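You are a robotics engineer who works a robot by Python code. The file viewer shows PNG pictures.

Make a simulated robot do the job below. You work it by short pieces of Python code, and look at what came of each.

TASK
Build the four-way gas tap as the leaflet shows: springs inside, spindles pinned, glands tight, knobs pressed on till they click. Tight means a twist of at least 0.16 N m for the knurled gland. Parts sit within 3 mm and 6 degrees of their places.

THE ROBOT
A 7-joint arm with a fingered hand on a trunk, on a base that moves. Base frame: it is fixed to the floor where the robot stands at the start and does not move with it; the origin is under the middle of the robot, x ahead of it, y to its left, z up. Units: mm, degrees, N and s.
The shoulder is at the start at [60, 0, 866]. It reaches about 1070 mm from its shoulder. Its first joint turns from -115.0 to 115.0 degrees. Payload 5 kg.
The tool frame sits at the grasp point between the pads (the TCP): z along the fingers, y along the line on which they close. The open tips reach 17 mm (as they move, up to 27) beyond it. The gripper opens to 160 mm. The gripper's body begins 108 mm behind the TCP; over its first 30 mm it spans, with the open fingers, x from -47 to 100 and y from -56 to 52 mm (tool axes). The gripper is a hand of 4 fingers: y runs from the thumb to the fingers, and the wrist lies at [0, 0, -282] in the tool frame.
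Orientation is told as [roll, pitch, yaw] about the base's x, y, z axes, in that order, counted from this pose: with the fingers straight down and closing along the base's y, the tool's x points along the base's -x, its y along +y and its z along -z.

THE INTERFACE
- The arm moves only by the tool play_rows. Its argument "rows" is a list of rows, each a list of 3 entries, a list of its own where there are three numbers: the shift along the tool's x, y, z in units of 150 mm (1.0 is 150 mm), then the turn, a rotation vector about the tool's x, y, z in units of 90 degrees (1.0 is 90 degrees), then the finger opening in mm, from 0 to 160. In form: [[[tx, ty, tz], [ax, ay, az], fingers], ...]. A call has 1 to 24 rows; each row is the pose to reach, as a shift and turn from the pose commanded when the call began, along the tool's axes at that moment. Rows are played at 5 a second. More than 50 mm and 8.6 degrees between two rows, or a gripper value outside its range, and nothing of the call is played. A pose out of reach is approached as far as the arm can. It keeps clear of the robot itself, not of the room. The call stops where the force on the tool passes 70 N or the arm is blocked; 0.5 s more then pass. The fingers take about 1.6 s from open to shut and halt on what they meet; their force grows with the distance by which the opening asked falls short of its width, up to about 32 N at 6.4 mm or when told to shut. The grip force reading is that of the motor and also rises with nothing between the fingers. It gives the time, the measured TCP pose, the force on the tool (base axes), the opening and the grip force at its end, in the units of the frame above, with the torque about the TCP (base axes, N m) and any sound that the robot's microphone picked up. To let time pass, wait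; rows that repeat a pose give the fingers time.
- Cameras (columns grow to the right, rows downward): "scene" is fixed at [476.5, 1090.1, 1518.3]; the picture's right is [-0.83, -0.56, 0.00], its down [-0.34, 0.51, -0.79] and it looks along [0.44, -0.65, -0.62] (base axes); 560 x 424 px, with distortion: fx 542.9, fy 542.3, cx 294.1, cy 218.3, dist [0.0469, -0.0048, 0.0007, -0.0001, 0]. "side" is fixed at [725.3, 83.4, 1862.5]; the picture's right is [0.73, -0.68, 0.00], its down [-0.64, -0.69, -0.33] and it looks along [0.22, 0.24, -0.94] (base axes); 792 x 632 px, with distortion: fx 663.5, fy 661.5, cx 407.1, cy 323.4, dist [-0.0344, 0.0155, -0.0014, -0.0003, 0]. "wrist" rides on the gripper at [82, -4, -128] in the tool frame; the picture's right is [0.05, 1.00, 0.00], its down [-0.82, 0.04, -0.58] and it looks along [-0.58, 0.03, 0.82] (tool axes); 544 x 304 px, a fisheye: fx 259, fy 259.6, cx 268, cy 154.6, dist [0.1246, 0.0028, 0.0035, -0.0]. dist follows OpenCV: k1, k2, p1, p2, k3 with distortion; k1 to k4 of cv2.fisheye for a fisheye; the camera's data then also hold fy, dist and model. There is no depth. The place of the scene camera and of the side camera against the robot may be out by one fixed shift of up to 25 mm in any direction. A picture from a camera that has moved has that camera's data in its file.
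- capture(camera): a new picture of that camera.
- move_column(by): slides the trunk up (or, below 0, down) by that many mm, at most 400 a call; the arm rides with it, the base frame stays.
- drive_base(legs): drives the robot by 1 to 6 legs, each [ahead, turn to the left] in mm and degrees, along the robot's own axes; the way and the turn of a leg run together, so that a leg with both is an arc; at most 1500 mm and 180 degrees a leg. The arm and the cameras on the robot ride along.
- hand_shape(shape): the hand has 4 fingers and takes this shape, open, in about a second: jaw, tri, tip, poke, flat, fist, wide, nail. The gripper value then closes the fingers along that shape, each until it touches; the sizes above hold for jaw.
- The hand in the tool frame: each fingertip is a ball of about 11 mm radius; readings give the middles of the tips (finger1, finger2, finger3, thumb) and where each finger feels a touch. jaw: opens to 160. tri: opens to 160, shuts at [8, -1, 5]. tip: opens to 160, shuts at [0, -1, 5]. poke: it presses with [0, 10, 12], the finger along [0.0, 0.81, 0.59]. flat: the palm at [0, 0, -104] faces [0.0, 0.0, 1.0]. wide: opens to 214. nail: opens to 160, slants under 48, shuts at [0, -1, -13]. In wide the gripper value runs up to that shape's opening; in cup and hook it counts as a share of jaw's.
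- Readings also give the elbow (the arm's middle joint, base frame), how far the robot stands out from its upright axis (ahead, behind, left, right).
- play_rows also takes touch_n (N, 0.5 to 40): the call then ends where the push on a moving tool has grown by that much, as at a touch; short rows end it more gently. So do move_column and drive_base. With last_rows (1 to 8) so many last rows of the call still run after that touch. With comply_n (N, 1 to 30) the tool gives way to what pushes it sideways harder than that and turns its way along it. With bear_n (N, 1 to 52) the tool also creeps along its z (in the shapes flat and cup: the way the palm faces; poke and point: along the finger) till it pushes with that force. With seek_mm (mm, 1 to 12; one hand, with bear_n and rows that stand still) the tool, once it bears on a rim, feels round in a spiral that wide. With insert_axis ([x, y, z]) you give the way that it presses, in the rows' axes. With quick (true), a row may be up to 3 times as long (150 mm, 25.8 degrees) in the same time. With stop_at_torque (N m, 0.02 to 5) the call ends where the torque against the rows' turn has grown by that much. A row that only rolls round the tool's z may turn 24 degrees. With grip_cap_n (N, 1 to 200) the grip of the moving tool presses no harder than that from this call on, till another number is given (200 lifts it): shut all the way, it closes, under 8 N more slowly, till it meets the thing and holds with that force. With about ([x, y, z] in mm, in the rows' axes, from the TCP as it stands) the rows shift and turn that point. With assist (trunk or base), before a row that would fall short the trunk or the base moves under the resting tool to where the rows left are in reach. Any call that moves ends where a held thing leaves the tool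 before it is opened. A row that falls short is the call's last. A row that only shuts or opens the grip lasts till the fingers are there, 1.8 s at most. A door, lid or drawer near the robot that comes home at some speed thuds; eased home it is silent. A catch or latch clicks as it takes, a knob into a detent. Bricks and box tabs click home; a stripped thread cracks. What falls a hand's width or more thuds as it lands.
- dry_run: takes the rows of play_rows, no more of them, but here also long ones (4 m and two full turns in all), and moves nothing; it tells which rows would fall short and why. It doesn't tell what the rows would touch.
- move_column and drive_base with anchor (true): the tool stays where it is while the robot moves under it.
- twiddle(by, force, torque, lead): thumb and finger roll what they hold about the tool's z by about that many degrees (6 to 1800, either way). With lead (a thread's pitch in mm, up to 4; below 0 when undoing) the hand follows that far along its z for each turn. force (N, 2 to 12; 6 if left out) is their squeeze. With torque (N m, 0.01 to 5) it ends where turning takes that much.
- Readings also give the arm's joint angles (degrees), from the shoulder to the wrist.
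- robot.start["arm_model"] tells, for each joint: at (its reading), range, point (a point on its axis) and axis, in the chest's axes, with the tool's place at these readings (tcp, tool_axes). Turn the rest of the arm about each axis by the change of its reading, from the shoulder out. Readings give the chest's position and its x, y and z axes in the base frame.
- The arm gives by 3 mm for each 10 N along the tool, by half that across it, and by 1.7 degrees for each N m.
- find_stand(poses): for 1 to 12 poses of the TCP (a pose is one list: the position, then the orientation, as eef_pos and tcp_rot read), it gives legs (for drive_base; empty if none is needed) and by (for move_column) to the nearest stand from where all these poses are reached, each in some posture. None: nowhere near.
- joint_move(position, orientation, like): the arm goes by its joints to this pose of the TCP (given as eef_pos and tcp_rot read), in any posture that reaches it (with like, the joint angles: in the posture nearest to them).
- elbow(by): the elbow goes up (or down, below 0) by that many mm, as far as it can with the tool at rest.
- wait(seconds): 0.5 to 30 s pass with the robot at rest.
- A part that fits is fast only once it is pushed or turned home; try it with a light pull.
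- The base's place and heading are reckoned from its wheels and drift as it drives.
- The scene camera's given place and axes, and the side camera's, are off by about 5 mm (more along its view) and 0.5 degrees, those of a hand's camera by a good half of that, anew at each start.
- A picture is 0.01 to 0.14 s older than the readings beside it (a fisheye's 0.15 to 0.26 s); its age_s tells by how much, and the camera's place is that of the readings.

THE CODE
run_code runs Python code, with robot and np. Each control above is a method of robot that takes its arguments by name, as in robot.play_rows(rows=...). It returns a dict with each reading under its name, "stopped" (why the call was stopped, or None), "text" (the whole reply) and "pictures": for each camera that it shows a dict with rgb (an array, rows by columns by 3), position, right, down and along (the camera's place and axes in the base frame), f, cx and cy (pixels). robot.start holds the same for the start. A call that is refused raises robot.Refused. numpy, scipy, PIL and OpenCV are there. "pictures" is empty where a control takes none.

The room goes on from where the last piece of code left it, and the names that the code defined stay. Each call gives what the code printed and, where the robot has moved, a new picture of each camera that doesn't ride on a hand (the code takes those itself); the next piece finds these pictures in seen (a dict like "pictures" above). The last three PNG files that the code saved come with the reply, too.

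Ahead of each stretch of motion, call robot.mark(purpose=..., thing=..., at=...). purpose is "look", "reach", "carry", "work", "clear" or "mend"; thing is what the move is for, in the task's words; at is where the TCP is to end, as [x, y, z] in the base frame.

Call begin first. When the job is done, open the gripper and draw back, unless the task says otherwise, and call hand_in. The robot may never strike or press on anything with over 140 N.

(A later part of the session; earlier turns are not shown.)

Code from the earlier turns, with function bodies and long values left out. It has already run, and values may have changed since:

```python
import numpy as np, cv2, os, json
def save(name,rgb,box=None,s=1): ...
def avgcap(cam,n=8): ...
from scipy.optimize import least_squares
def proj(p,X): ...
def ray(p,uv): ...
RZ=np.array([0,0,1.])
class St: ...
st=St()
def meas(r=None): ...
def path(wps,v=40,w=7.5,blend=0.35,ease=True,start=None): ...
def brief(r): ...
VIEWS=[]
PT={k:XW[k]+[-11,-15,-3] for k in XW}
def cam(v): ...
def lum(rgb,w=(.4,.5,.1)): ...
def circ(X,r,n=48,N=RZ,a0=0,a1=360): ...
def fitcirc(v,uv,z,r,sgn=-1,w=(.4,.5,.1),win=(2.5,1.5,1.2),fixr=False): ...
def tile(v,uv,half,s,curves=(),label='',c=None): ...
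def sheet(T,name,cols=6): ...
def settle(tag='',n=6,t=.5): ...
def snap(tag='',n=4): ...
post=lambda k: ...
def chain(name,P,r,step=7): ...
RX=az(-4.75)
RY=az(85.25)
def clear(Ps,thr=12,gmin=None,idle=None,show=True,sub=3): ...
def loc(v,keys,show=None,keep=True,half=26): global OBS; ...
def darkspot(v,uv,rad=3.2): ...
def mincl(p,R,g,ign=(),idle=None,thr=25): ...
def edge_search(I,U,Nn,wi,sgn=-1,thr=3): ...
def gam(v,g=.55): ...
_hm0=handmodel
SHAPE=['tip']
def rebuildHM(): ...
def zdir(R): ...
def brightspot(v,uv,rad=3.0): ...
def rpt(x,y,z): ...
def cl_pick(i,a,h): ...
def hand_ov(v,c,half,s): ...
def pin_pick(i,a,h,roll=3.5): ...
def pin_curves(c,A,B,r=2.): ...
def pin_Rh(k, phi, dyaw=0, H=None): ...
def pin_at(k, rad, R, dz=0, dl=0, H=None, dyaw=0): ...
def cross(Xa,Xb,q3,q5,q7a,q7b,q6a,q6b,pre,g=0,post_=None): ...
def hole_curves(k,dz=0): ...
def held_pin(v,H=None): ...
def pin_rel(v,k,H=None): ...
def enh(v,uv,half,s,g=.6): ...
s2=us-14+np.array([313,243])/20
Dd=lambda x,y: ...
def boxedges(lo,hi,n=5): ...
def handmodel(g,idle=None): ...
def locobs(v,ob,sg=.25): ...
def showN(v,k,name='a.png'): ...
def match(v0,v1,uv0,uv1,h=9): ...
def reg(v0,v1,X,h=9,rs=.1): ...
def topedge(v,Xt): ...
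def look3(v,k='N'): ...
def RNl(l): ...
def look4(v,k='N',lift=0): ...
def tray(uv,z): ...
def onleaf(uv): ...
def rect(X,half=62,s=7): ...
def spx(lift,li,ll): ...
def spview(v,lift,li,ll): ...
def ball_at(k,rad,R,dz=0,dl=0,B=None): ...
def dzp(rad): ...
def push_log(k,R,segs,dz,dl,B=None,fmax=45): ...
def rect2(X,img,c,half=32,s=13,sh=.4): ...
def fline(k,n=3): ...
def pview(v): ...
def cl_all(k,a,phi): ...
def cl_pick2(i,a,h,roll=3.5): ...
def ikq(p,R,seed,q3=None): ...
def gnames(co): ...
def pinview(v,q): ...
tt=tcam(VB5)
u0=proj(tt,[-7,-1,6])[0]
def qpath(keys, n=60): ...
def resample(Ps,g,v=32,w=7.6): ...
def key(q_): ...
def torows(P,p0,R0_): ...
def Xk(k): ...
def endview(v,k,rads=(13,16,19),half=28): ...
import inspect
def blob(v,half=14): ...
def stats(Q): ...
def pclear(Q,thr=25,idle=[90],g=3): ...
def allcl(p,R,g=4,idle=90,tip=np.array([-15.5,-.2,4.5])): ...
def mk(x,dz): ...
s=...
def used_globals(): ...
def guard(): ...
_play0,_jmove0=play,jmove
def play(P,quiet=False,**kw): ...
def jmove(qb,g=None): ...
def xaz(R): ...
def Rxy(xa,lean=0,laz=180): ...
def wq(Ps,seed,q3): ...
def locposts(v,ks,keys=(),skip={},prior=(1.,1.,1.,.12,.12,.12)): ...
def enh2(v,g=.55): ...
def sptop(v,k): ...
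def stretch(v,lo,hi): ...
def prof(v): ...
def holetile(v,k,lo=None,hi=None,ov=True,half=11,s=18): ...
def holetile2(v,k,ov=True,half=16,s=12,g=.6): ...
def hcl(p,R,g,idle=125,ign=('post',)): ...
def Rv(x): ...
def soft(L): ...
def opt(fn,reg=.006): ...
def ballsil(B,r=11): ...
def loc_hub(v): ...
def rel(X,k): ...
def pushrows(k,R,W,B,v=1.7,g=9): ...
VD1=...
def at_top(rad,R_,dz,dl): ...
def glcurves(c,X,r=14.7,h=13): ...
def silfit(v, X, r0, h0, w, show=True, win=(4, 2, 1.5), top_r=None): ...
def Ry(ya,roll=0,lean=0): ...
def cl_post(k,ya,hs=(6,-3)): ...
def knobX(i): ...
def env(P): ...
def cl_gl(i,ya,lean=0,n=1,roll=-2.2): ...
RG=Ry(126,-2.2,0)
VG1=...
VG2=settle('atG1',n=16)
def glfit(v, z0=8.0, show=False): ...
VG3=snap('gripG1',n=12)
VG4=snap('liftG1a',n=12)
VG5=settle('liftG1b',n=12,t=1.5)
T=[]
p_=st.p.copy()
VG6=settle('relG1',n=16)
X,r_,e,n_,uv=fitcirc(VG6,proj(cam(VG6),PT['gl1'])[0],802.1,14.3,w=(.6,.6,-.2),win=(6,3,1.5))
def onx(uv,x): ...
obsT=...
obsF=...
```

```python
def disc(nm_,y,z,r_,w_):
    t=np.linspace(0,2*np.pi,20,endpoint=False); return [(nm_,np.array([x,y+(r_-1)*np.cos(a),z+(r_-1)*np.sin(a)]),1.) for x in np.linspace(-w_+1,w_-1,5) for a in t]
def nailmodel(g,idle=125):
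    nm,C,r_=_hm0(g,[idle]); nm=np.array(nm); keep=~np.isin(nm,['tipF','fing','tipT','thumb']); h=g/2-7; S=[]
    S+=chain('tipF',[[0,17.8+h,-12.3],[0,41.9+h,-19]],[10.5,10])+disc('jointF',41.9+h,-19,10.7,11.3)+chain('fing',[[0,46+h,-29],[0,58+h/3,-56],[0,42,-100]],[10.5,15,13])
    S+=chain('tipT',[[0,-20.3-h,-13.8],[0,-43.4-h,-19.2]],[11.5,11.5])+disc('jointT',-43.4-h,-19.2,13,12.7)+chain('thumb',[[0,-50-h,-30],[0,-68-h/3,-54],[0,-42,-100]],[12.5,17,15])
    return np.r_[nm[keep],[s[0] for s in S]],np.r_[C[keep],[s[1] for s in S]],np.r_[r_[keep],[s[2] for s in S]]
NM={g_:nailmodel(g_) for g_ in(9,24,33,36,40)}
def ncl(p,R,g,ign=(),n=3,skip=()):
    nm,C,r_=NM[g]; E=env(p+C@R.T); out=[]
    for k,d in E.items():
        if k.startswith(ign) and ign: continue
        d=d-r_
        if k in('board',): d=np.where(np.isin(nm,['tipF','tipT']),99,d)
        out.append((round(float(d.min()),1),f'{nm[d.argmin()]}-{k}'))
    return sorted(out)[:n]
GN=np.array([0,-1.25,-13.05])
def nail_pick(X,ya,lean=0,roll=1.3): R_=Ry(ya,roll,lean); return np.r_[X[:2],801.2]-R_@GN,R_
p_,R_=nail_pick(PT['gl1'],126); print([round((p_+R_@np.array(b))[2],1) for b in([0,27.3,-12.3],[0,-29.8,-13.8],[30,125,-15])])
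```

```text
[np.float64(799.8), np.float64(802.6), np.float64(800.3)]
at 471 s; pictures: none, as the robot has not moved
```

```python
def nail_pick(X,ya,lean=0,roll=-1.5): R_=Ry(ya,roll,lean); return np.r_[X[:2],801.2]-R_@GN,R_
p_,R_=nail_pick(PT['gl1'],126); print([round((p_+R_@np.array(b))[2],1) for b in([0,27.3,-12.3],[0,-29.8,-13.8],[30,125,-15])])
def srch(i,shifts,yas,leans=(0,),top=3):
    for sx,sy in shifts:
        res=[]
        for lean in leans:
            for ya in yas:
                p_,R_=nail_pick(PT[f'gl{i}']+RX*sx+RY*sy,ya,lean); c_=ncl(p_,R_,33,ign=(f'gland{i}',)); c_=[x for x in c_ if not x[1].endswith('board') or x[1].startswith('idle')]; res.append((c_[0][0],ya,lean,c_[:2]))
        print('gl',i,(sx,sy),[x[1:] for x in sorted(res,reverse=True)[:top]])
srch(1,[(0,0)],range(228,250,2),(0,4,8),2)
srch(1,[(-10,10),(-12,16),(-16,10),(-16,0),(0,18)],range(108,150,3),top=2)
srch(4,[(0,0)],range(100,135,2),top=2); srch(4,[(0,0)],range(204,250,3),(0,5),top=2)
```

```text
[np.float64(801.2), np.float64(801.2), np.float64(806.5)]
gl 1 (0, 0) [(228, 8, [(1.5, 'idle-cradle3'), (2.1, 'idle-board')]), (238, 8, [(0.1, 'cam-wall'), (0.3, 'idle-cradle3')])]
gl 1 (-10, 10) [(126, 0, [(6.2, 'tipT-table'), (6.8, 'thumb-knob2')]), (123, 0, [(6.2, 'tipT-table'), (6.7, 'thumb-knob2')])]
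gl 1 (-12, 16) [(126, 0, [(5.5, 'jointT-knob1'), (6.2, 'tipT-table')]), (129, 0, [(2.9, 'jointT-knob1'), (6.2, 'tipT-table')])]
gl 1 (-16, 10) [(132, 0, [(6.2, 'tipT-table'), (7.2, 'jointT-knob1')]), (129, 0, [(6.2, 'tipT-table'), (9.7, 'thumb-knob2')])]
gl 1 (-16, 0) [(126, 0, [(1.1, 'jointT-gland2'), (1.8, 'tipF-cradle1')]), (129, 0, [(0.7, 'tipF-cradle1'), (3.8, 'thumb-knob2')])]
gl 1 (0, 18) [(126, 0, [(-4.9, 'jointT-knob1'), (-1.1, 'idle-postR')]), (123, 0, [(-5.9, 'idle-postR'), (-4.6, 'idle-nozR')])]
gl 4 (0, 0) [(126, 0, [(3.0, 'idle-cup3'), (3.5, 'jointF-cradle3')]), (128, 0, [(0.5, 'idle-cradle2'), (1.5, 'cam-mop')])]
gl 4 (0, 0) [(210, 5, [(-1.9, 'jointT-knob4'), (-1.6, 'jointT-knob3')]), (210, 0, [(-2.0, 'jointT-knob4'), (-1.3, 'jointT-knob3')])]
at 471 s; pictures: none, as the robot has not moved
```

```python
sh=RX*-12+RY*10
robot.mark(purpose='mend',thing='gland 1, slid clear of the knobs for a deeper grip',at=[float(x) for x in st.p+sh])
p0=st.p+[0.4,0,-1.9]
r=play([(p0,RG,30),(p0,RG,24),(p0,RG,24)],grip_cap_n=3)
P=path([(p0+sh,RG,24)],v=5)+[(p0+sh,RG,35)]
o=clear(P,thr=8,gmin=25,idle=[125])
r=play(P)
VG7=settle('slidG1',n=16); pp,RR=loc(VG7,['gl2'],None,keep=False)
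X,r_,e,n_,uv=fitcirc(VG7,proj(cam(VG7),PT['gl1']+sh)[0],802.1,14.3,w=(.6,.6,-.2),win=(6,3,1.5)); print('gland now',X,(X-PT['gl1'])@RX,(X-PT['gl1'])@RY,r_,n_)
GL1_0=PT['gl1'].copy(); K0={i:knobX(i).copy() for i in(1,2,3,4)}
def knobX(i): return K0[i]
PT['gl1']=X.copy(); save('w.png',gam(VG7,.8)['rgb'],s=2)
for dz in(50,60,70):
  for b in(0,10,20):
    print(dz,b,mincl(st.p+[0,0,dz]-RX*b-RY*b,RG,160,idle=[125],thr=30))
```

```text
err [0.6 0.1 1.5] 0.3
clock: 473.2 | eef_pos: [1056.6, 172.8, 811.2] | tcp_rot: [2.0, 0.1, 36.2] | force: [0.1, -0.3, 0.5] | mean force: [-0.06, 0.16, 0.63] | moment: [-0.03, 0.02, -0.04] | grip_width: 25.3 | finger_force: 3.1 | fingertips: [[30.6, 114.5, -6.4], [-0.6, 22.0, 6.1], [-29.9, 111.1, -6.8], [-0.1, -24.3, 3.8]] | touch: [-, [0.2, 14.0, 10.1], -, [-0.1, -15.2, 8.8]] | joint angles: [-8.5, 60.2, -41.1, 84.3, -116.9, -64.5, 20.5] | joints allow a turn about the tool's z of: [150.0, -210.0]
clear: tipT-gland1 -9.1@5, tipF-gland1 -1.4@0, tipT-board 3.8@5, tipF-board 4.4@0, idle-nozN 7.5@4, tipT-knob1 7.6@0
err [0.13 0.14 0.5 ] 0.37
clock: 475.1 | eef_pos: [1045.0, 183.8, 810.2] | tcp_rot: [2.0, 0.1, 36.3] | force: [1.0, -0.6, 0.0] | moment: [0.05, 0.02, 0.0] | grip_width: 33.9 | finger_force: 0.1 | fingertips: [[29.8, 111.1, -5.0], [-0.2, 27.1, 6.4], [-30.2, 111.3, -5.5], [-0.3, -30.3, 4.0]] | touch: [-, -, -, [-4.7, -33.2, 19.0]] | joint angles: [-10.2, 58.9, -41.3, 87.9, -116.9, -62.6, 19.1] | joints allow a turn about the tool's z of: [150.0, -210.0]
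loc slidG1 dv [-0.59 -0.2  -0.21  0.    0.   -0.01] true-cmd [-0.2   0.58  0.8 ] [-0.18 -0.05  0.17] res [ 0.   -0.02] [('gl2', np.float64(14.43), 48)]
gland now [1045.12  183.09  802.1 ] -11.014573666648227 9.957567681145186 14.495645580150518 48
50 0 [('idle-postN', 17.0), ('idle-postR', 17.3), ('thumb-wall', 20.7)]
50 10 [('idle-postN', 8.7), ('idle-nozN', 29.3)]
50 20 [('idle-postN', 5.7), ('idle-nozN', 29.3)]
60 0 [('idle-postN', 17.6), ('idle-postR', 18.6), ('thumb-wall', 20.7)]
60 10 [('idle-postN', 9.4)]
60 20 [('idle-postN', 6.6)]
70 0 [('thumb-wall', 20.7), ('idle-postN', 21.0), ('idle-postR', 21.1)]
70 10 [('idle-postN', 13.4)]
70 20 [('idle-postN', 10.4)]
at 476 s; pictures: scene, side, w.png
```

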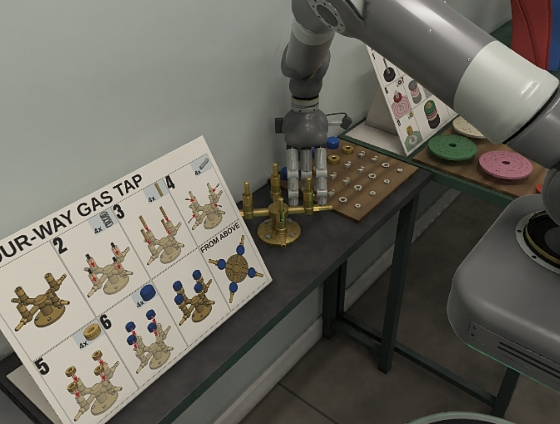

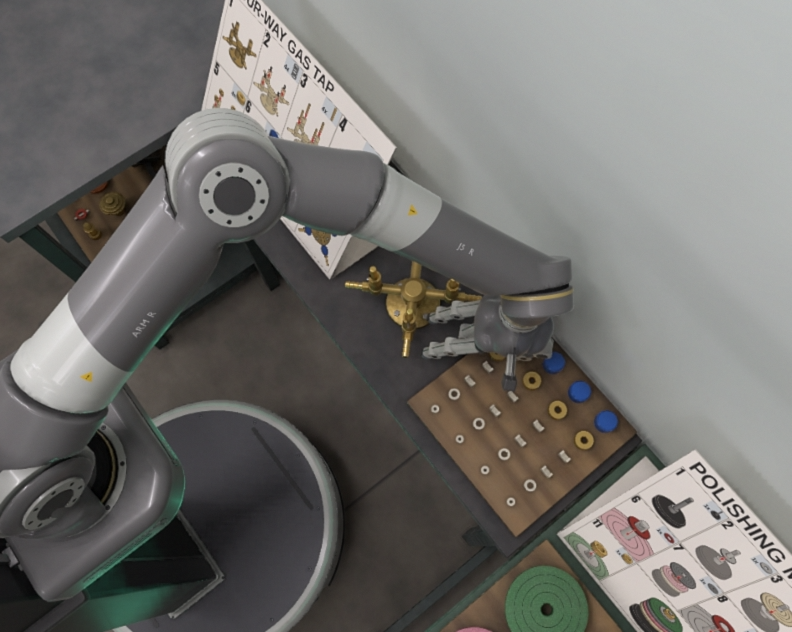

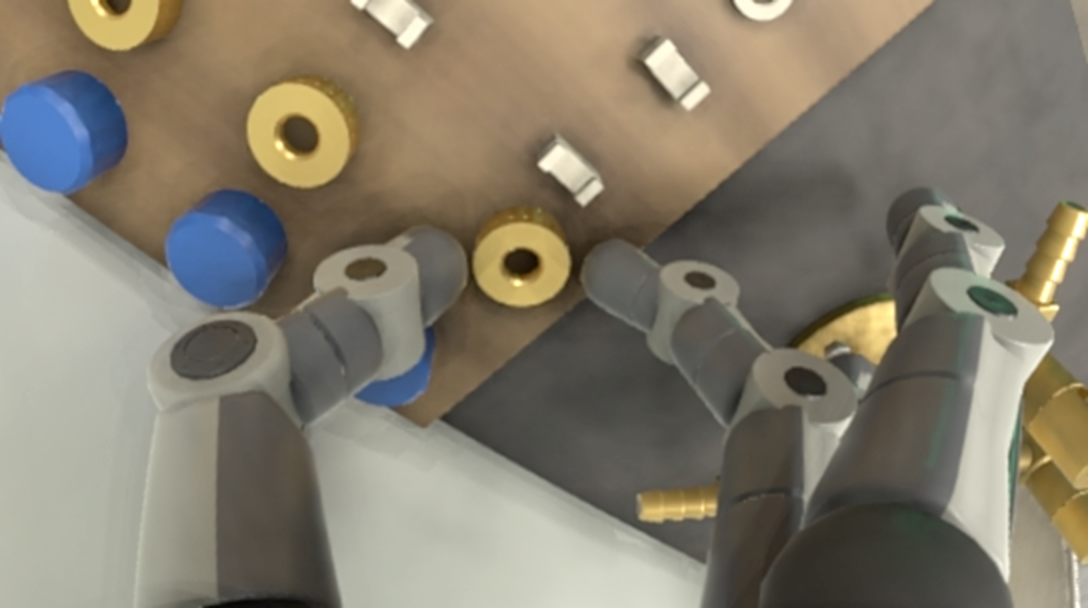

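```python
pN,RN=nail_pick(PT['gl1'],126)
pu=st.p+[0,0,32]; print(mincl(pu,RG,160,idle=[125],thr=30),mincl(pu,RG,100,idle=[125],thr=30),ncl(pN,RN,33,ign=('gland1',),n=5),ncl(pN,RN,36,ign=('gland1',),n=5))
robot.mark(purpose='reach',thing='gland 1',at=[float(x) for x in pN])
r=play(path([(pu,RN,40)],v=14),quiet=True)
r=robot.hand_shape(shape='nail'); st.r=r; st.g=160; SHAPE[0]='nail'; rebuildHM(); brief(r)
r=play([(pu,RN,34)]); print(r['fingertips'])
ph=pN+[0,0,18]
r=play(path([(ph,RN,34)],v=12))
VG8=settle('hovG1n',n=16); brief(st.r); save('w.png',gam(VG8,.8)['rgb'],s=2.5)
pp,RR=loc(VG8,['gl1','gl2'],None,keep=False); print('gland top in tool',RR.T@(PT['gl1']-pp))
```

```text
[('tipT-knob2', 13.6), ('idle-hub', 14.7), ('idle-postR', 15.3)] [('idle-hub', 14.7), ('idle-postR', 15.3), ('idle-nozN', 15.3)] [(3.8, 'jointT-board'), (6.2, 'tipT-table'), (7.3, 'thumb-knob2'), (8.8, 'jointT-knob1'), (11.3, 'jointT-gland2')] [(3.8, 'jointT-board'), (5.9, 'thumb-knob2'), (6.2, 'tipT-table'), (8.7, 'jointT-knob1'), (11.3, 'jointT-gland2')]
clock: 477.8 | eef_pos: [1044.6, 182.6, 843.2] | tcp_rot: [1.4, 0.1, 36.2] | force: [-0.3, -0.4, 0.3] | moment: [0.02, 0.01, 0.0] | grip_width: 159.0 | finger_force: 0.1 | fingertips: [[30.4, 123.1, -13.0], [-0.6, 89.2, 5.3], [-29.6, 122.5, -13.5], [-0.9, -87.8, 5.6]] | joint angles: [-11.6, 55.7, -43.1, 88.9, -118.0, -64.5, 20.6]
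err [-0.27 -1.06  1.5 ] 0.25
clock: 481.1 | eef_pos: [1044.6, 182.6, 843.2] | tcp_rot: [1.4, 0.1, 36.2] | force: [0.2, 0.0, -1.0] | mean force: [-0.06, -0.14, -0.02] | moment: [-0.05, 0.05, -0.01] | grip_width: 34.5 | finger_force: 0.1 | fingertips: [[29.8, 120.6, -10.2], [0.0, 25.8, -13.6], [-29.8, 119.6, -10.7], [-0.5, -30.9, -14.2]] | joint angles: [-11.6, 55.7, -43.1, 88.9, -118.0, -64.5, 20.6] | joints allow a turn about the tool's z of: [150.0, -210.0]
[[29.8, 120.6, -10.2], [0.0, 25.8, -13.6], [-29.8, 119.6, -10.7], [-0.5, -30.9, -14.2]]
err [ 0.51  0.42 -0.29] 0.14
clock: 482.5 | eef_pos: [1044.7, 184.8, 805.9] | tcp_rot: [1.5, 0.1, 36.1] | force: [-0.2, -0.2, 0.1] | moment: [-0.03, 0.02, -0.01] | grip_width: 33.9 | finger_force: 0.0 | fingertips: [[29.8, 124.8, -15.6], [-0.4, 26.7, -11.8], [-29.8, 123.4, -13.0], [0.5, -30.1, -13.7]] | joint angles: [-10.7, 59.0, -41.5, 88.7, -116.5, -61.4, 18.3] | joints allow a turn about the tool's z of: [150.0, -210.0]
clock: 483.0 | eef_pos: [1044.7, 184.8, 806.4] | tcp_rot: [1.4, 0.0, 36.4] | force: [0.6, -0.6, 0.6] | mean force: [-0.11, 0.02, 0.16] | moment: [-0.01, 0.01, 0.01] | grip_width: 33.9 | finger_force: 0.1 | fingertips: [[29.8, 124.8, -15.6], [-0.4, 26.7, -11.8], [-29.8, 123.4, -13.0], [0.5, -30.1, -13.7]] | joint angles: [-10.7, 59.0, -41.5, 88.7, -116.5, -61.3, 18.2]
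loc hovG1n dv [-1.45 -0.02  0.81  0.03  0.   -0.08] true-cmd [-0.59  0.16  0.78] [-0.04 -0.02  0.2 ] res [ 0.    0.16  0.01 -0.15] [('gl1', np.float64(14.52), 48), ('gl2', np.float64(14.42), 48)]
gland top in tool [-0.38 -2.19  4.81]
at 483 s; pictures: scene, side, w.png
```

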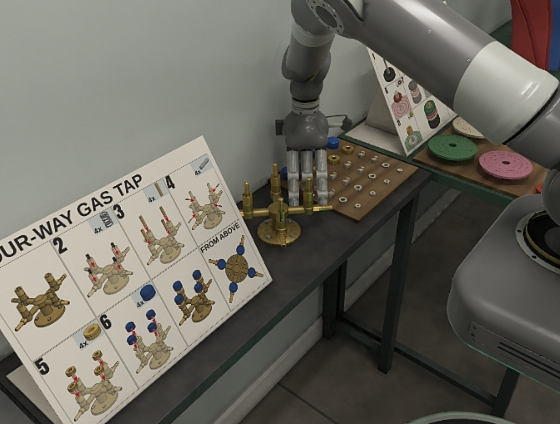

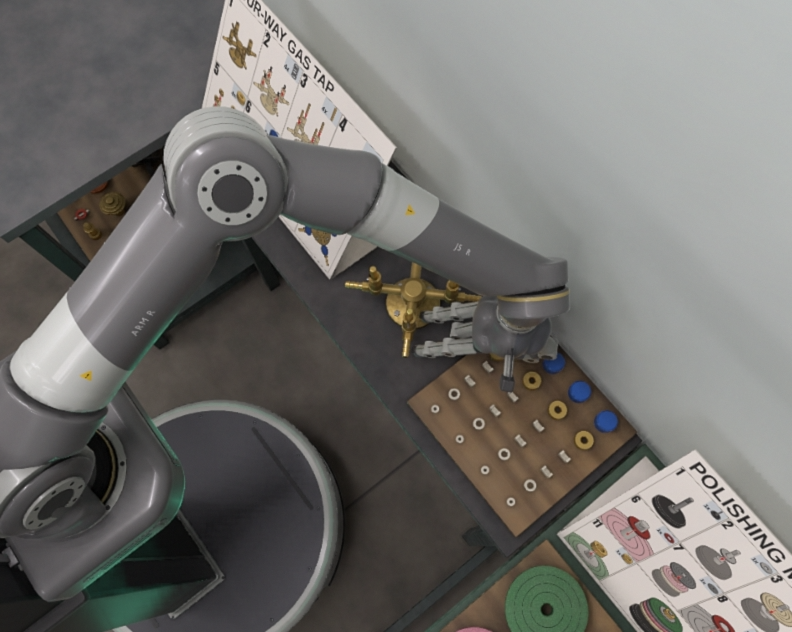

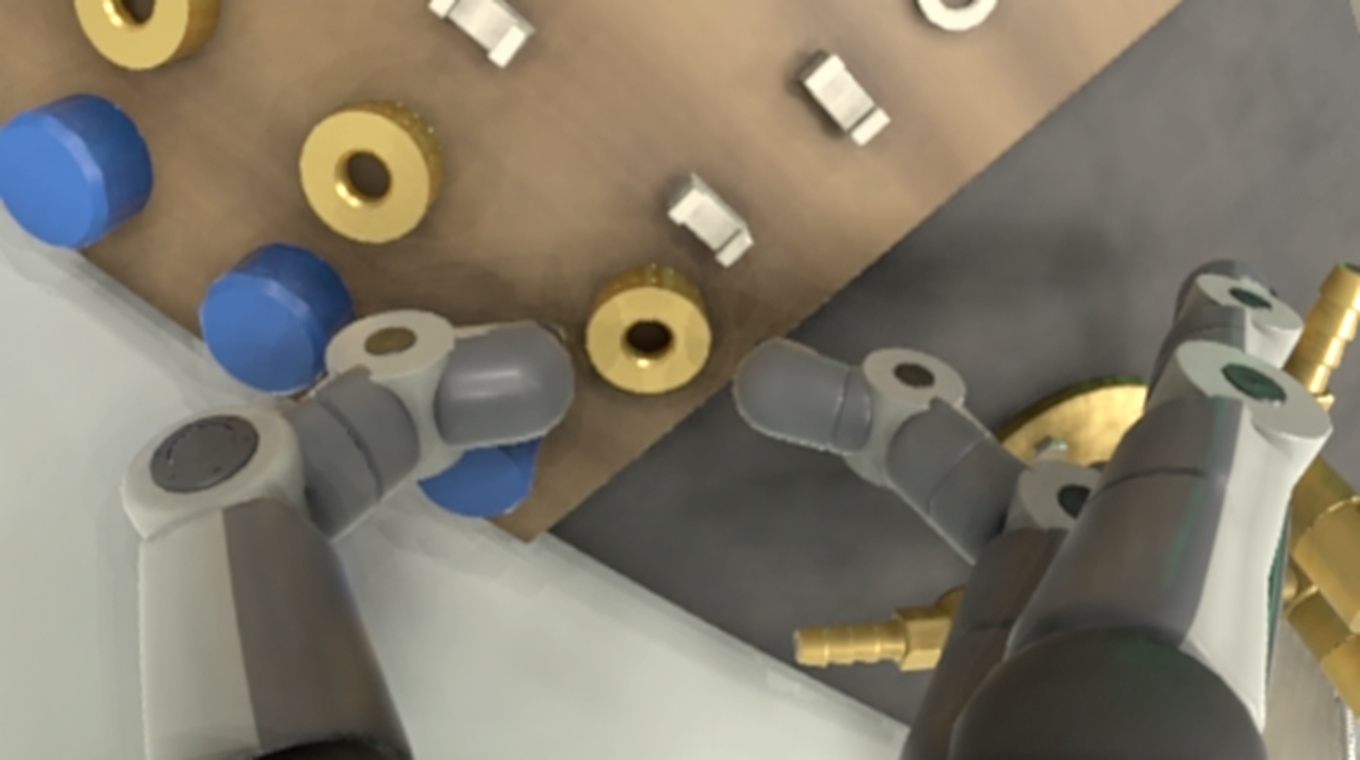

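```python
st.p=st.p+np.array([-.5,.1,.4])
P=path([(pN+[0,0,3.5],RN,34)],v=6,ease=False)+[(pN+[0,0,z],RN,34) for z in(2,.8,-.4,-1.6,-2.8)]
r=play(P,touch_n=2.5)
VG9=settle('atG1n',n=16); brief(st.r)
pp,RR=loc(VG9,['gl1','gl2'],None,keep=False); print('gland top in tool',RR.T@(PT['gl1']-pp),'balls z',[round((pp+RR@np.array(st.r['fingertips'][i]))[2],1) for i in(1,3)])
save('w.png',gam(VG9,.8)['rgb'],s=2.5)
```

```text
[resync] [0.81 0.52 3.71]
clock: 485.2 | eef_pos: [1045.0, 184.9, 789.1] | tcp_rot: [1.4, 0.0, 36.4] | force: [0.1, 0.3, 1.7] | moment: [-0.05, -0.04, -0.02] | grip_width: 33.9 | finger_force: 0.1 | fingertips: [[29.8, 124.8, -15.6], [-0.4, 26.7, -11.8], [-29.8, 123.4, -13.0], [-0.3, -29.3, -13.9]] | touch: [-, -, -, [-0.2, -29.6, -2.1]] | joint angles: [-10.2, 60.7, -40.8, 88.1, -115.8, -60.0, 17.3] | joints allow a turn about the tool's z of: [150.0, -210.0] | stopped in row 8: the force on the tool changed by as much as was asked; the commanded pose now lies on the row's line, as far along as the tool got
clock: 485.7 | eef_pos: [1044.3, 183.9, 788.7] | tcp_rot: [1.3, 0.0, 36.4] | force: [0.4, -1.4, 2.5] | mean force: [0.27, -0.48, 1.74] | moment: [-0.01, -0.01, -0.02] | grip_width: 33.5 | finger_force: 0.0 | fingertips: [[29.8, 124.8, -15.6], [-0.4, 26.7, -11.8], [-29.8, 123.4, -13.0], [-0.3, -29.2, -13.9]] | touch: [-, -, -, [-0.3, -30.4, -0.3]] | joint angles: [-10.3, 60.6, -40.8, 88.3, -115.8, -59.9, 17.2]
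loc atG1n dv [-0.27 -0.05  1.09  0.03  0.   -0.07] true-cmd [-0.85 -0.53  0.8 ] [ 0.01  0.01 -0.19] res [-0.01  0.14  0.01 -0.11] [('gl1', np.float64(14.5), 48), ('gl2', np.float64(14.39), 48)]
gland top in tool [ -0.03  -1.31 -12.24] balls z [np.float64(802.4), np.float64(803.1)]
at 486 s; pictures: scene, side, w.png
```

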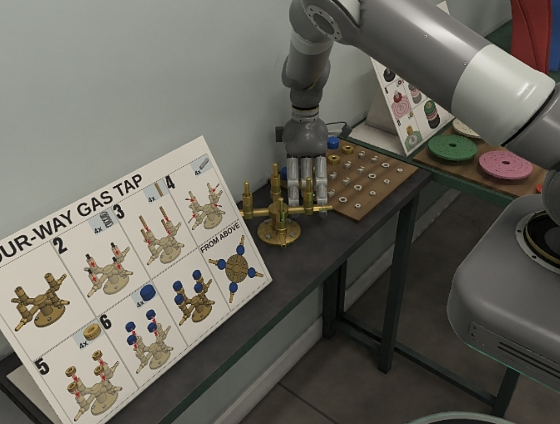

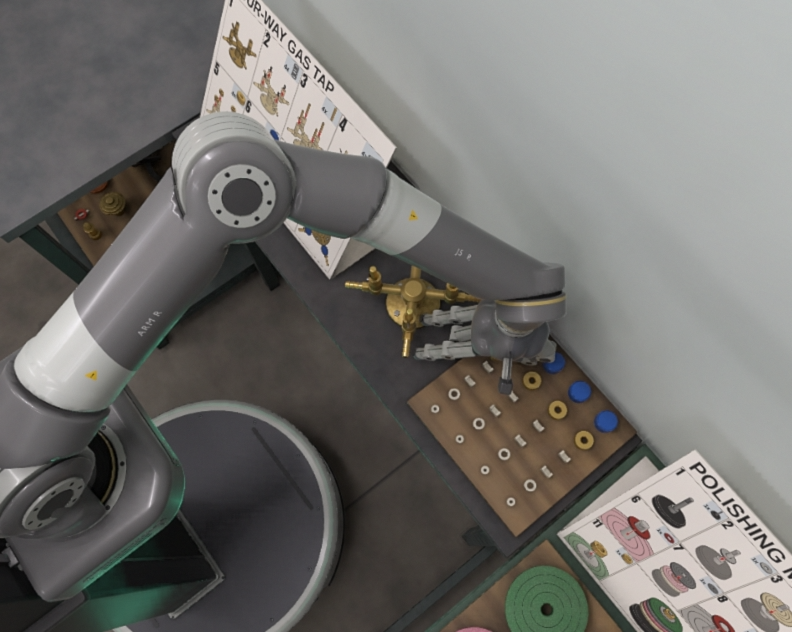

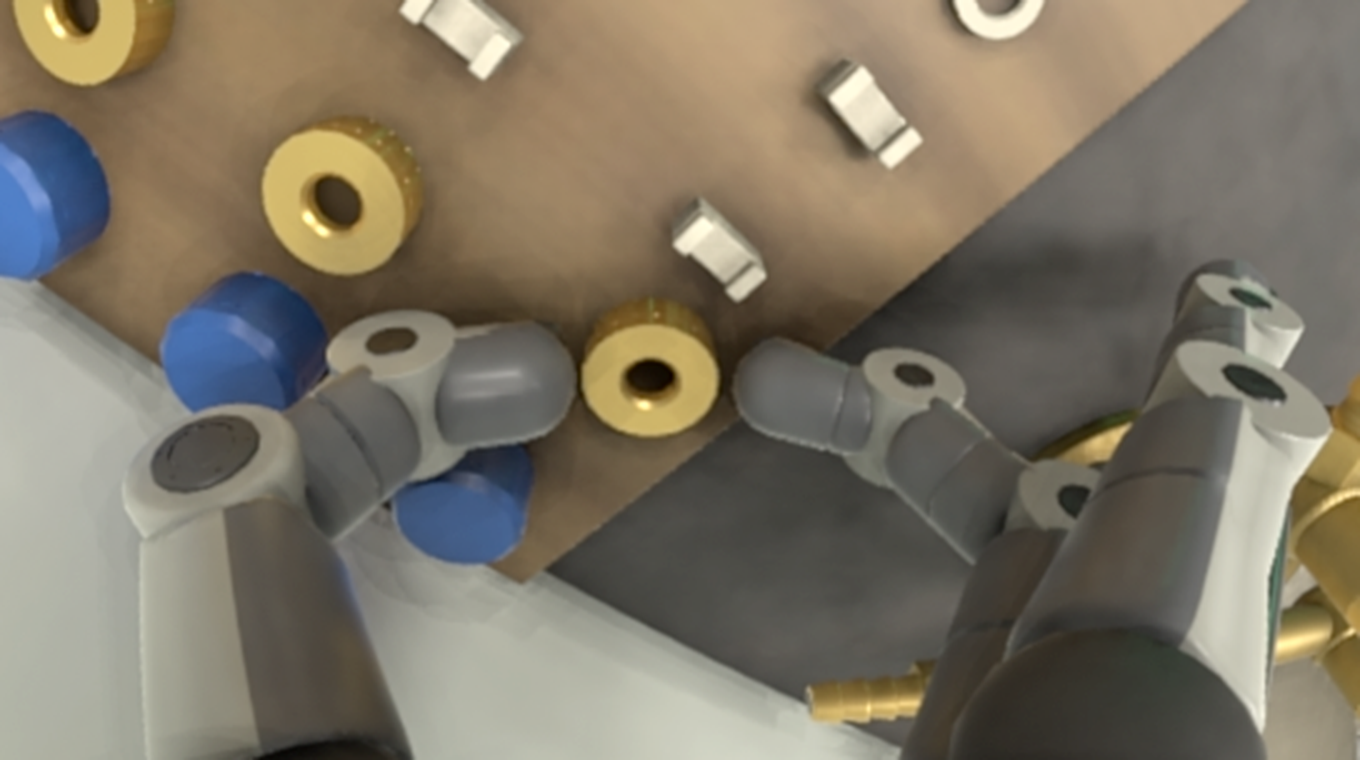

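```python
import inspect
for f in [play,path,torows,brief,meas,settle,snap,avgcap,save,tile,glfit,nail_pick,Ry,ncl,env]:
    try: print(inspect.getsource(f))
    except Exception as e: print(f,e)
print(st.p,st.R,st.g)
```

```text
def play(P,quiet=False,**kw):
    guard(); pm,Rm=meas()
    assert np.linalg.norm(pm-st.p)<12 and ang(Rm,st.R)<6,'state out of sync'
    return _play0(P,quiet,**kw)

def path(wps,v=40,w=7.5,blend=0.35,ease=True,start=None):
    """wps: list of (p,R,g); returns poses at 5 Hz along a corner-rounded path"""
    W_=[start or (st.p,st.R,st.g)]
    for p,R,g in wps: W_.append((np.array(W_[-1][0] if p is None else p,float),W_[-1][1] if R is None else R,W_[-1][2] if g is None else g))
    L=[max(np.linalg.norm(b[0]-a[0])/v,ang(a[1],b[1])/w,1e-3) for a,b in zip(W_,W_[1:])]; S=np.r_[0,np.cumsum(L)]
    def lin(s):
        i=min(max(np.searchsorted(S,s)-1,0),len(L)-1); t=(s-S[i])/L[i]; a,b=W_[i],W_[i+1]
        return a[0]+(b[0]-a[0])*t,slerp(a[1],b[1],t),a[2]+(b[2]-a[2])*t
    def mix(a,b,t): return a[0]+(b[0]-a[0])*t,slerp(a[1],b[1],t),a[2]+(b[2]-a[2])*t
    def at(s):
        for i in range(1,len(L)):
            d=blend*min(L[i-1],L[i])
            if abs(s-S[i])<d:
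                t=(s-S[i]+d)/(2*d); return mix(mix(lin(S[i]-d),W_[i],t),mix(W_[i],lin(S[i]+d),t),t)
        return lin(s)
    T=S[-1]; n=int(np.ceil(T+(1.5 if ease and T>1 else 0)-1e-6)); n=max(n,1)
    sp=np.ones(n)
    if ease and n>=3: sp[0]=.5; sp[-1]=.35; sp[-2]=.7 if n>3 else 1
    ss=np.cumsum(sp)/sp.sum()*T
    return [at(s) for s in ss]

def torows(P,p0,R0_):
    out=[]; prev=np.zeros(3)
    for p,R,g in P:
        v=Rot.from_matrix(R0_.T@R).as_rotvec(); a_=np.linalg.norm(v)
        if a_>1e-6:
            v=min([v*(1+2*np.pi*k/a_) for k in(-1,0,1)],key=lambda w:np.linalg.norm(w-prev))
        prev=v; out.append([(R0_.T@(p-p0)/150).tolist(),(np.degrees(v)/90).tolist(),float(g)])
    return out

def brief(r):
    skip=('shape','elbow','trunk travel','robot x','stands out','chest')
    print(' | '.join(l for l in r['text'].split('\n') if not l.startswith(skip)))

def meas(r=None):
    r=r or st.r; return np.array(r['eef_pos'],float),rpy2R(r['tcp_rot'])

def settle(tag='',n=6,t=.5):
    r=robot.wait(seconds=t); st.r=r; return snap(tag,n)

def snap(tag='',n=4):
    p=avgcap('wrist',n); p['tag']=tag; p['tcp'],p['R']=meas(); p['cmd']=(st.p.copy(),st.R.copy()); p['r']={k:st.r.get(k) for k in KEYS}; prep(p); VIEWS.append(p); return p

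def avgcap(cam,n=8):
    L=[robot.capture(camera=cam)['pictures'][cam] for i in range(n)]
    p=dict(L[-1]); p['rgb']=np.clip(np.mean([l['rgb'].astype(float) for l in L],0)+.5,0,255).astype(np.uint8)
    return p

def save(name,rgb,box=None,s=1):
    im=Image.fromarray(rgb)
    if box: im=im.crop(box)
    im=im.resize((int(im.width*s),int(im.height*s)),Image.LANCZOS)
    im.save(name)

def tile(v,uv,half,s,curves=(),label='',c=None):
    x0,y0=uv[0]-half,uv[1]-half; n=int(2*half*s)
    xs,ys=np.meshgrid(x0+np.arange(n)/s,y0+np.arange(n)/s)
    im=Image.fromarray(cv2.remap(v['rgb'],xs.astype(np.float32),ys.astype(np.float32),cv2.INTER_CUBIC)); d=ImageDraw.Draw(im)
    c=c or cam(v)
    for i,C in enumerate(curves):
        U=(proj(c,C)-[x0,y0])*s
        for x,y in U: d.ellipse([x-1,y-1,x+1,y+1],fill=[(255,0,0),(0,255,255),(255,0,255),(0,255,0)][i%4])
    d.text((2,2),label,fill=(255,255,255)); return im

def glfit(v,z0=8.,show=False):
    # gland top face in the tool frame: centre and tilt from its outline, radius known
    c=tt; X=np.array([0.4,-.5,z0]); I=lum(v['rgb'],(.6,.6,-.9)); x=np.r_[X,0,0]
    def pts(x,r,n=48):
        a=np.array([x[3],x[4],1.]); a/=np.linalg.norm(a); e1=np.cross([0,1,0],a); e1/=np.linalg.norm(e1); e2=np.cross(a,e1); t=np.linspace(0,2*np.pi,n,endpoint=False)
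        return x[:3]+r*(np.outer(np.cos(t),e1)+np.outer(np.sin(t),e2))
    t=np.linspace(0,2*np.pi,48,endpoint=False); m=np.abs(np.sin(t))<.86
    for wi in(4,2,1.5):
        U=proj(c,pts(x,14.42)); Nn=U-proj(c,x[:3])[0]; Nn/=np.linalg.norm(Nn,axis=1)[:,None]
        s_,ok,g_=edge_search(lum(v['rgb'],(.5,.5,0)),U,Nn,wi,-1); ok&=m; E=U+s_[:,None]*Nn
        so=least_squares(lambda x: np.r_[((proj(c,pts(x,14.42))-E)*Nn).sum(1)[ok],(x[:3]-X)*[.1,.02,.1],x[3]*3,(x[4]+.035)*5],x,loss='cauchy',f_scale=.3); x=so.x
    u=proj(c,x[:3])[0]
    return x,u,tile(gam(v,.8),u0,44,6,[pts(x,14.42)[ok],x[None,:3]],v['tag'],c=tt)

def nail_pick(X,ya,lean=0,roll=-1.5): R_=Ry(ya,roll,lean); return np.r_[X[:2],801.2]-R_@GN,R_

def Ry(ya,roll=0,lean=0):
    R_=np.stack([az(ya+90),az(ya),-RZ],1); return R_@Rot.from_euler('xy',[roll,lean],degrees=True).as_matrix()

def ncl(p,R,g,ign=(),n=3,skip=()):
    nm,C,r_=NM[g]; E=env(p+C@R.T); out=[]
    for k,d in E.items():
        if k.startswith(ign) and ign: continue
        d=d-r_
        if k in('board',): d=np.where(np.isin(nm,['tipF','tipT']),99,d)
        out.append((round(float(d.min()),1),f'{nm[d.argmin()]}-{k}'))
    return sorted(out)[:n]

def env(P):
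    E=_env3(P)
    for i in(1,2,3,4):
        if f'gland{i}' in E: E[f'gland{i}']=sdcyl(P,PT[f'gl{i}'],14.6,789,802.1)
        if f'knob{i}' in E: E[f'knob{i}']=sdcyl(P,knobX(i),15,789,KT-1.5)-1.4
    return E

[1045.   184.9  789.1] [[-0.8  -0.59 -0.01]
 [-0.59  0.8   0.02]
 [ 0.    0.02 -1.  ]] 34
at 486 s; pictures: none, as the robot has not moved
```

```python
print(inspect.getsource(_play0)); print(st.r['text']); print(GN); 
for g in NM: 
    nm,C,r_=NM[g]; print(g,[(a,np.round(c,1).tolist(),round(float(b),1)) for a,c,b in zip(nm,C,r_*np.ones(len(nm)))][:12])
v=snap('now',6); save('w.png',v['rgb'],s=2)
s=avgcap('side',6); uv=proj(cam(s),PT['gl1'][None])[0]; tile(s,uv,80,5).save('s.png')
s2=avgcap('scene',6); uv=proj(cam(s2),PT['gl1'][None])[0]; tile(s2,uv,80,5).save('s2.png')
```

```text
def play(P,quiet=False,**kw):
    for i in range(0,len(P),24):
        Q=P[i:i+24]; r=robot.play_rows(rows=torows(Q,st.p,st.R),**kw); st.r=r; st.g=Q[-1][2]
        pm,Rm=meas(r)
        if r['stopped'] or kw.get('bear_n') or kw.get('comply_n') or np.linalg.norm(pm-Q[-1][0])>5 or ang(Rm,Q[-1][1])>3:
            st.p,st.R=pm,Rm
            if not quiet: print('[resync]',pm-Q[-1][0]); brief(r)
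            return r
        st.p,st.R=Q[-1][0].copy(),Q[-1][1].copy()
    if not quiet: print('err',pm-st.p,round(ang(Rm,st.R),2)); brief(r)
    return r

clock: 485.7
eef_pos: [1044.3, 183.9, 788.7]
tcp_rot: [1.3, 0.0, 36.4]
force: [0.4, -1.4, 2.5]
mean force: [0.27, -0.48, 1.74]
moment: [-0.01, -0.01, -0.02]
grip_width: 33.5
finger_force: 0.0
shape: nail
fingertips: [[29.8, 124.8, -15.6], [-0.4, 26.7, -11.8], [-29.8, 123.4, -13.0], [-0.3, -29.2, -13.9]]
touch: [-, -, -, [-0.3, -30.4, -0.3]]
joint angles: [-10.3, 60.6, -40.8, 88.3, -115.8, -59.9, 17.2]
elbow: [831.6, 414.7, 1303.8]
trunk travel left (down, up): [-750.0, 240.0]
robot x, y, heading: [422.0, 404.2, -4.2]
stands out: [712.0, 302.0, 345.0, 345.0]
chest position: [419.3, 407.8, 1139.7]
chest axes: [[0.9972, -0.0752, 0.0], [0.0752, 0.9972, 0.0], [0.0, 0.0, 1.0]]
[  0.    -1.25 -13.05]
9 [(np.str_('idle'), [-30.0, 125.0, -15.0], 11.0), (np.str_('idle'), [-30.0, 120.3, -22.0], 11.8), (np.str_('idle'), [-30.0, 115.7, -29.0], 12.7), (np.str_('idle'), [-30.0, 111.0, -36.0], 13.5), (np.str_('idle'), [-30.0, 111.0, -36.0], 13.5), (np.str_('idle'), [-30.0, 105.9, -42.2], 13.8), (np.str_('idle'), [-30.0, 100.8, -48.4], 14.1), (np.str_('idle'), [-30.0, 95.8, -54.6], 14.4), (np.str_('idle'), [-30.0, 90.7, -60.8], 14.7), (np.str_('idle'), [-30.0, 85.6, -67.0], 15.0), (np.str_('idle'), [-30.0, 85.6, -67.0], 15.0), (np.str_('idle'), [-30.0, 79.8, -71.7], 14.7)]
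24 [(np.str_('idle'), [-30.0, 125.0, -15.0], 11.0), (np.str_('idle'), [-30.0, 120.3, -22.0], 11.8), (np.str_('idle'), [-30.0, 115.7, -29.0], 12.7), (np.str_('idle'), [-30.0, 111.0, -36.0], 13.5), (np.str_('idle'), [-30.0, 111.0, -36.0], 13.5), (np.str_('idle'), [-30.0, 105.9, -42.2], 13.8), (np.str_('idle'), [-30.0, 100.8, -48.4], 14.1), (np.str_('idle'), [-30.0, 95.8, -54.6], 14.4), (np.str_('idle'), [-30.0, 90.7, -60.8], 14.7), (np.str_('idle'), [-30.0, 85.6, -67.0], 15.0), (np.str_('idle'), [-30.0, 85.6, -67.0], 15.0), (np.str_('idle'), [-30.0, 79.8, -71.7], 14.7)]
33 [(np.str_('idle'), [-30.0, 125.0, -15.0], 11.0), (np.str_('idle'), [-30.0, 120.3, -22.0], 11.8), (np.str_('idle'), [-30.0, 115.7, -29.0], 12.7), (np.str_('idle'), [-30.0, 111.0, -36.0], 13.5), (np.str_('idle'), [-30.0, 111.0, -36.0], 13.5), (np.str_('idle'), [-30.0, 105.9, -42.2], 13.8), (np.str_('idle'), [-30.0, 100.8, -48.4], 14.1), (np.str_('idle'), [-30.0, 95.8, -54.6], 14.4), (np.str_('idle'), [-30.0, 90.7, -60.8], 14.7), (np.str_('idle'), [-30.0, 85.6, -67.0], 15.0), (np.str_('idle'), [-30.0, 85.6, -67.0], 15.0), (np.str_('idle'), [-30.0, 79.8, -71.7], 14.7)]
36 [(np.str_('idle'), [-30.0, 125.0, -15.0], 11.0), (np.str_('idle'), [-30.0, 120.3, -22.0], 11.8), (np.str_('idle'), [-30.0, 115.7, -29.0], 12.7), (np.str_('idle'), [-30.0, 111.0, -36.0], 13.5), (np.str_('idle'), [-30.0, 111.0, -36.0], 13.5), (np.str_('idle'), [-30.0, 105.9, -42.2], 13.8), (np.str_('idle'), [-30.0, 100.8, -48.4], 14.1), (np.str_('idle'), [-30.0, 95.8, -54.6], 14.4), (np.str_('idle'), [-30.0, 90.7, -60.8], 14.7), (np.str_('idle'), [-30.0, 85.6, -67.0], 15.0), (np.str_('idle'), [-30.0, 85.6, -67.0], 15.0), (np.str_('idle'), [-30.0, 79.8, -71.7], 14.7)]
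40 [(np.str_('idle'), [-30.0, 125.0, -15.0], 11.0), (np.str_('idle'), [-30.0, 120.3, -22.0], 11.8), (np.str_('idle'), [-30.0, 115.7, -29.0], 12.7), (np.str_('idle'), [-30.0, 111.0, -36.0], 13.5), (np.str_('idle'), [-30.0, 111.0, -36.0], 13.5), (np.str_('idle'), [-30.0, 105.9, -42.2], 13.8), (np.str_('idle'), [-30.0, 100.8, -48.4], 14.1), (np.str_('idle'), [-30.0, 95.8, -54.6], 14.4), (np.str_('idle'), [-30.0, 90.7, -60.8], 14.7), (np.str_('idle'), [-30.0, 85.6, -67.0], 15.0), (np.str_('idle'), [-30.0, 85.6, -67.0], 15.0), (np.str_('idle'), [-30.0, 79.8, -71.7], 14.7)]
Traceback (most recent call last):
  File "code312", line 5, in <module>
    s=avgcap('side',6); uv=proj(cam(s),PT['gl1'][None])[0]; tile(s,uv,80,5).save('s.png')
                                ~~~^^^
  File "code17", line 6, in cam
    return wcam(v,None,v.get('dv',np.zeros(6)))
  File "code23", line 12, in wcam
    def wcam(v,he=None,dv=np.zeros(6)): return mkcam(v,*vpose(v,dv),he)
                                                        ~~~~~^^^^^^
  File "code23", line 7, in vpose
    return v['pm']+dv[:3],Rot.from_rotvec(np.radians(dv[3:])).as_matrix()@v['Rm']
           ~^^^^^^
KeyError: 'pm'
at 486 s; pictures: w.png
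```

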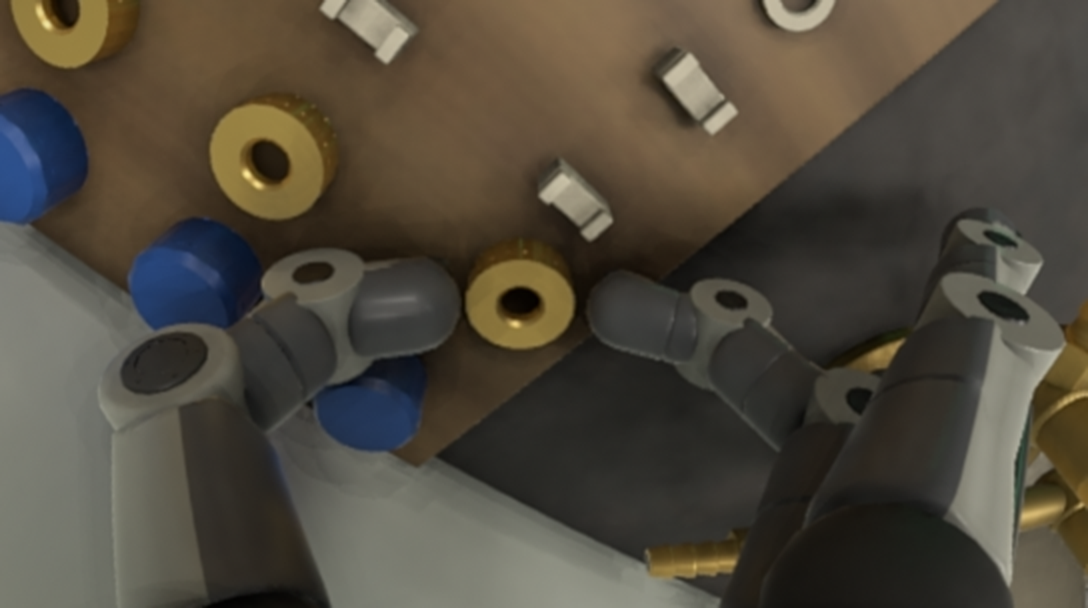

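```python
robot.mark(purpose='reach',thing='gland 1',at=[1044.5,184,788])
st.R=RN.copy()
r=play([(st.p.copy(),RN,34)]*3+[(st.p.copy(),RN,0)]*3,bear_n=3,grip_cap_n=8)
v=snap('shut',6); x,u,t=glfit(v,z0=-13); print(np.round(x,3),u); t.save('t.png'); save('w.png',v['rgb'],s=2)
```

```text
[resync] [ 0.  -0.3 -0.4]
clock: 488.4 | eef_pos: [1045.0, 184.6, 788.7] | tcp_rot: [1.7, 0.0, 36.2] | force: [-0.8, 0.1, 3.2] | mean force: [0.04, -0.05, 2.6] | moment: [0.04, 0.08, 0.0] | grip_width: 23.9 | finger_force: 8.0 | fingertips: [[29.5, 98.6, 1.8], [-0.3, 20.7, -12.1], [-29.9, 103.8, 1.3], [0.1, -25.9, -13.4]] | touch: [[30.8, 99.1, 11.7], [-0.3, 12.7, -11.8], -, [0.9, -17.2, -12.7]] | joint angles: [-10.0, 60.8, -40.7, 88.0, -115.8, -60.3, 17.4] | joints allow a turn about the tool's z of: [150.0, -210.0]
[  1.02  -1.18 -14.16   0.02  -0.04] [259.81 153.67]
at 488 s; pictures: scene, side, t.png, w.png
```

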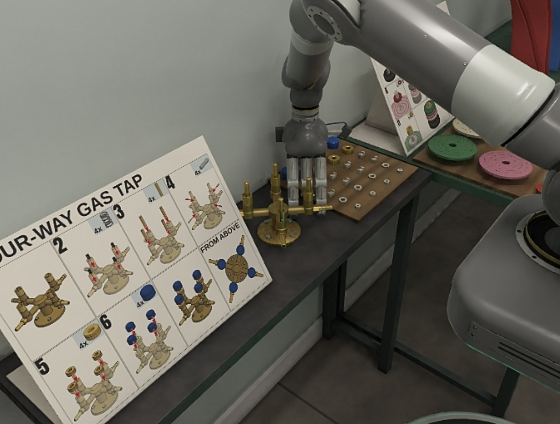

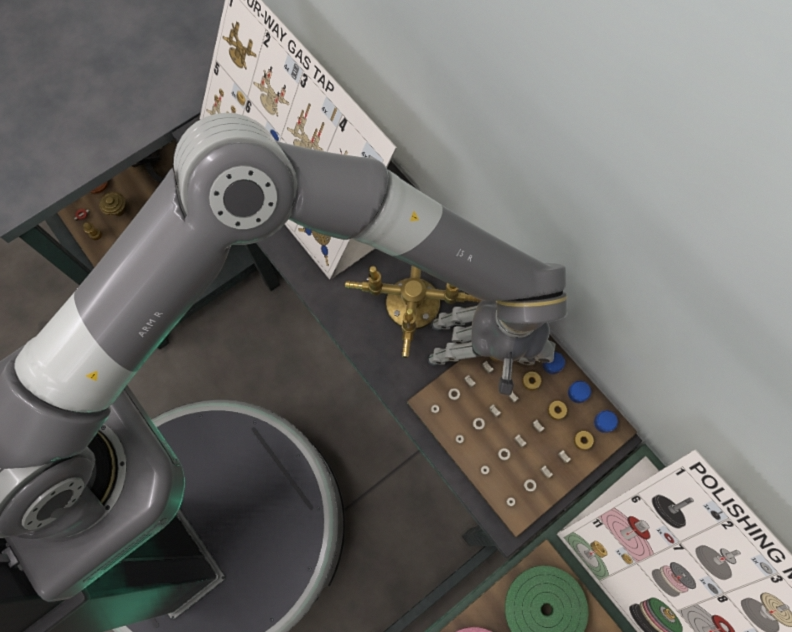

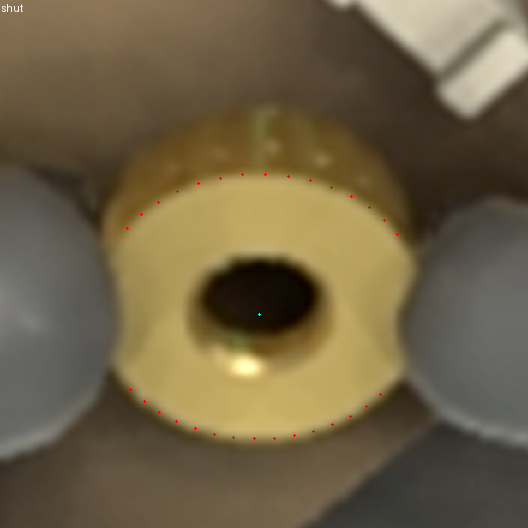

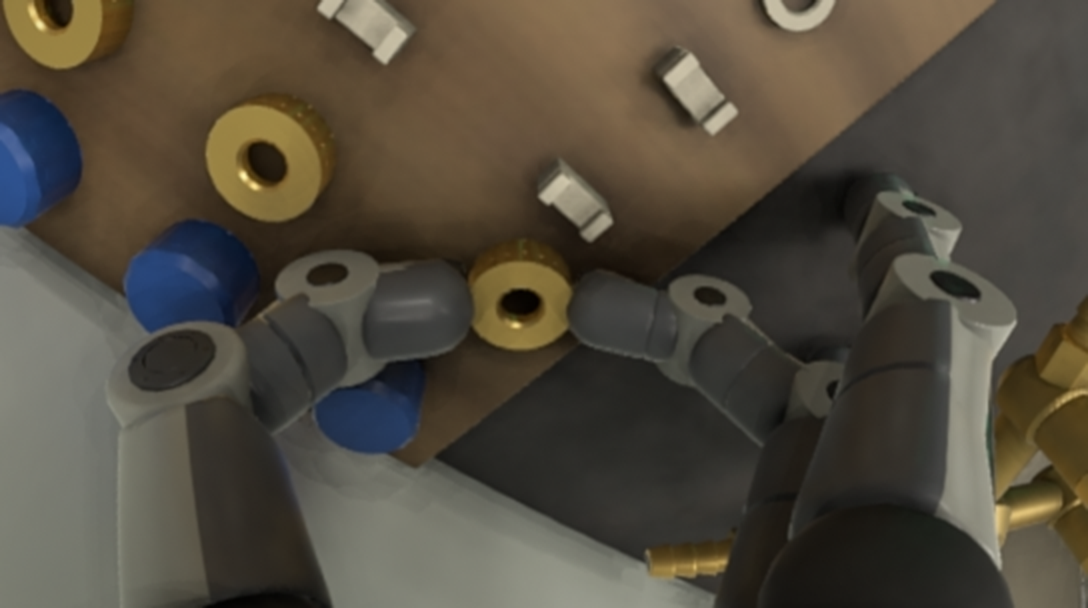

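```python
robot.mark(purpose='carry',thing='gland 1',at=[958,305,900])
p0_=st.p.copy()
r=play([(p0_+RZ*2.5,RN,0),(p0_+RZ*6,RN,0)])
v=snap('lift',4); x,u,t=glfit(v,z0=-13); print(np.round(x,3),u); t.save('t.png'); save('w.png',v['rgb'],s=2)
```

```text
err [-1.8  0.4  0. ] 0.37
clock: 489.2 | eef_pos: [1043.2, 185.0, 794.7] | tcp_rot: [1.2, 0.1, 35.8] | force: [1.2, -0.7, 0.4] | moment: [0.01, -0.01, 0.03] | grip_width: 23.4 | finger_force: 8.2 | fingertips: [[30.6, 95.5, 5.0], [-0.3, 20.7, -12.1], [-30.4, 95.0, 4.0], [0.1, -25.9, -13.4]] | touch: [-, [-0.1, 12.6, -11.9], -, [0.1, -15.9, -11.1]] | joint angles: [-10.6, 60.2, -41.2, 88.6, -115.9, -60.1, 17.9] | joints allow a turn about the tool's z of: [150.0, -210.0]
[ -0.1   -1.47 -11.87  -0.01  -0.01] [259.31 152.87]
at 489 s; pictures: scene, side, t.png, w.png
```

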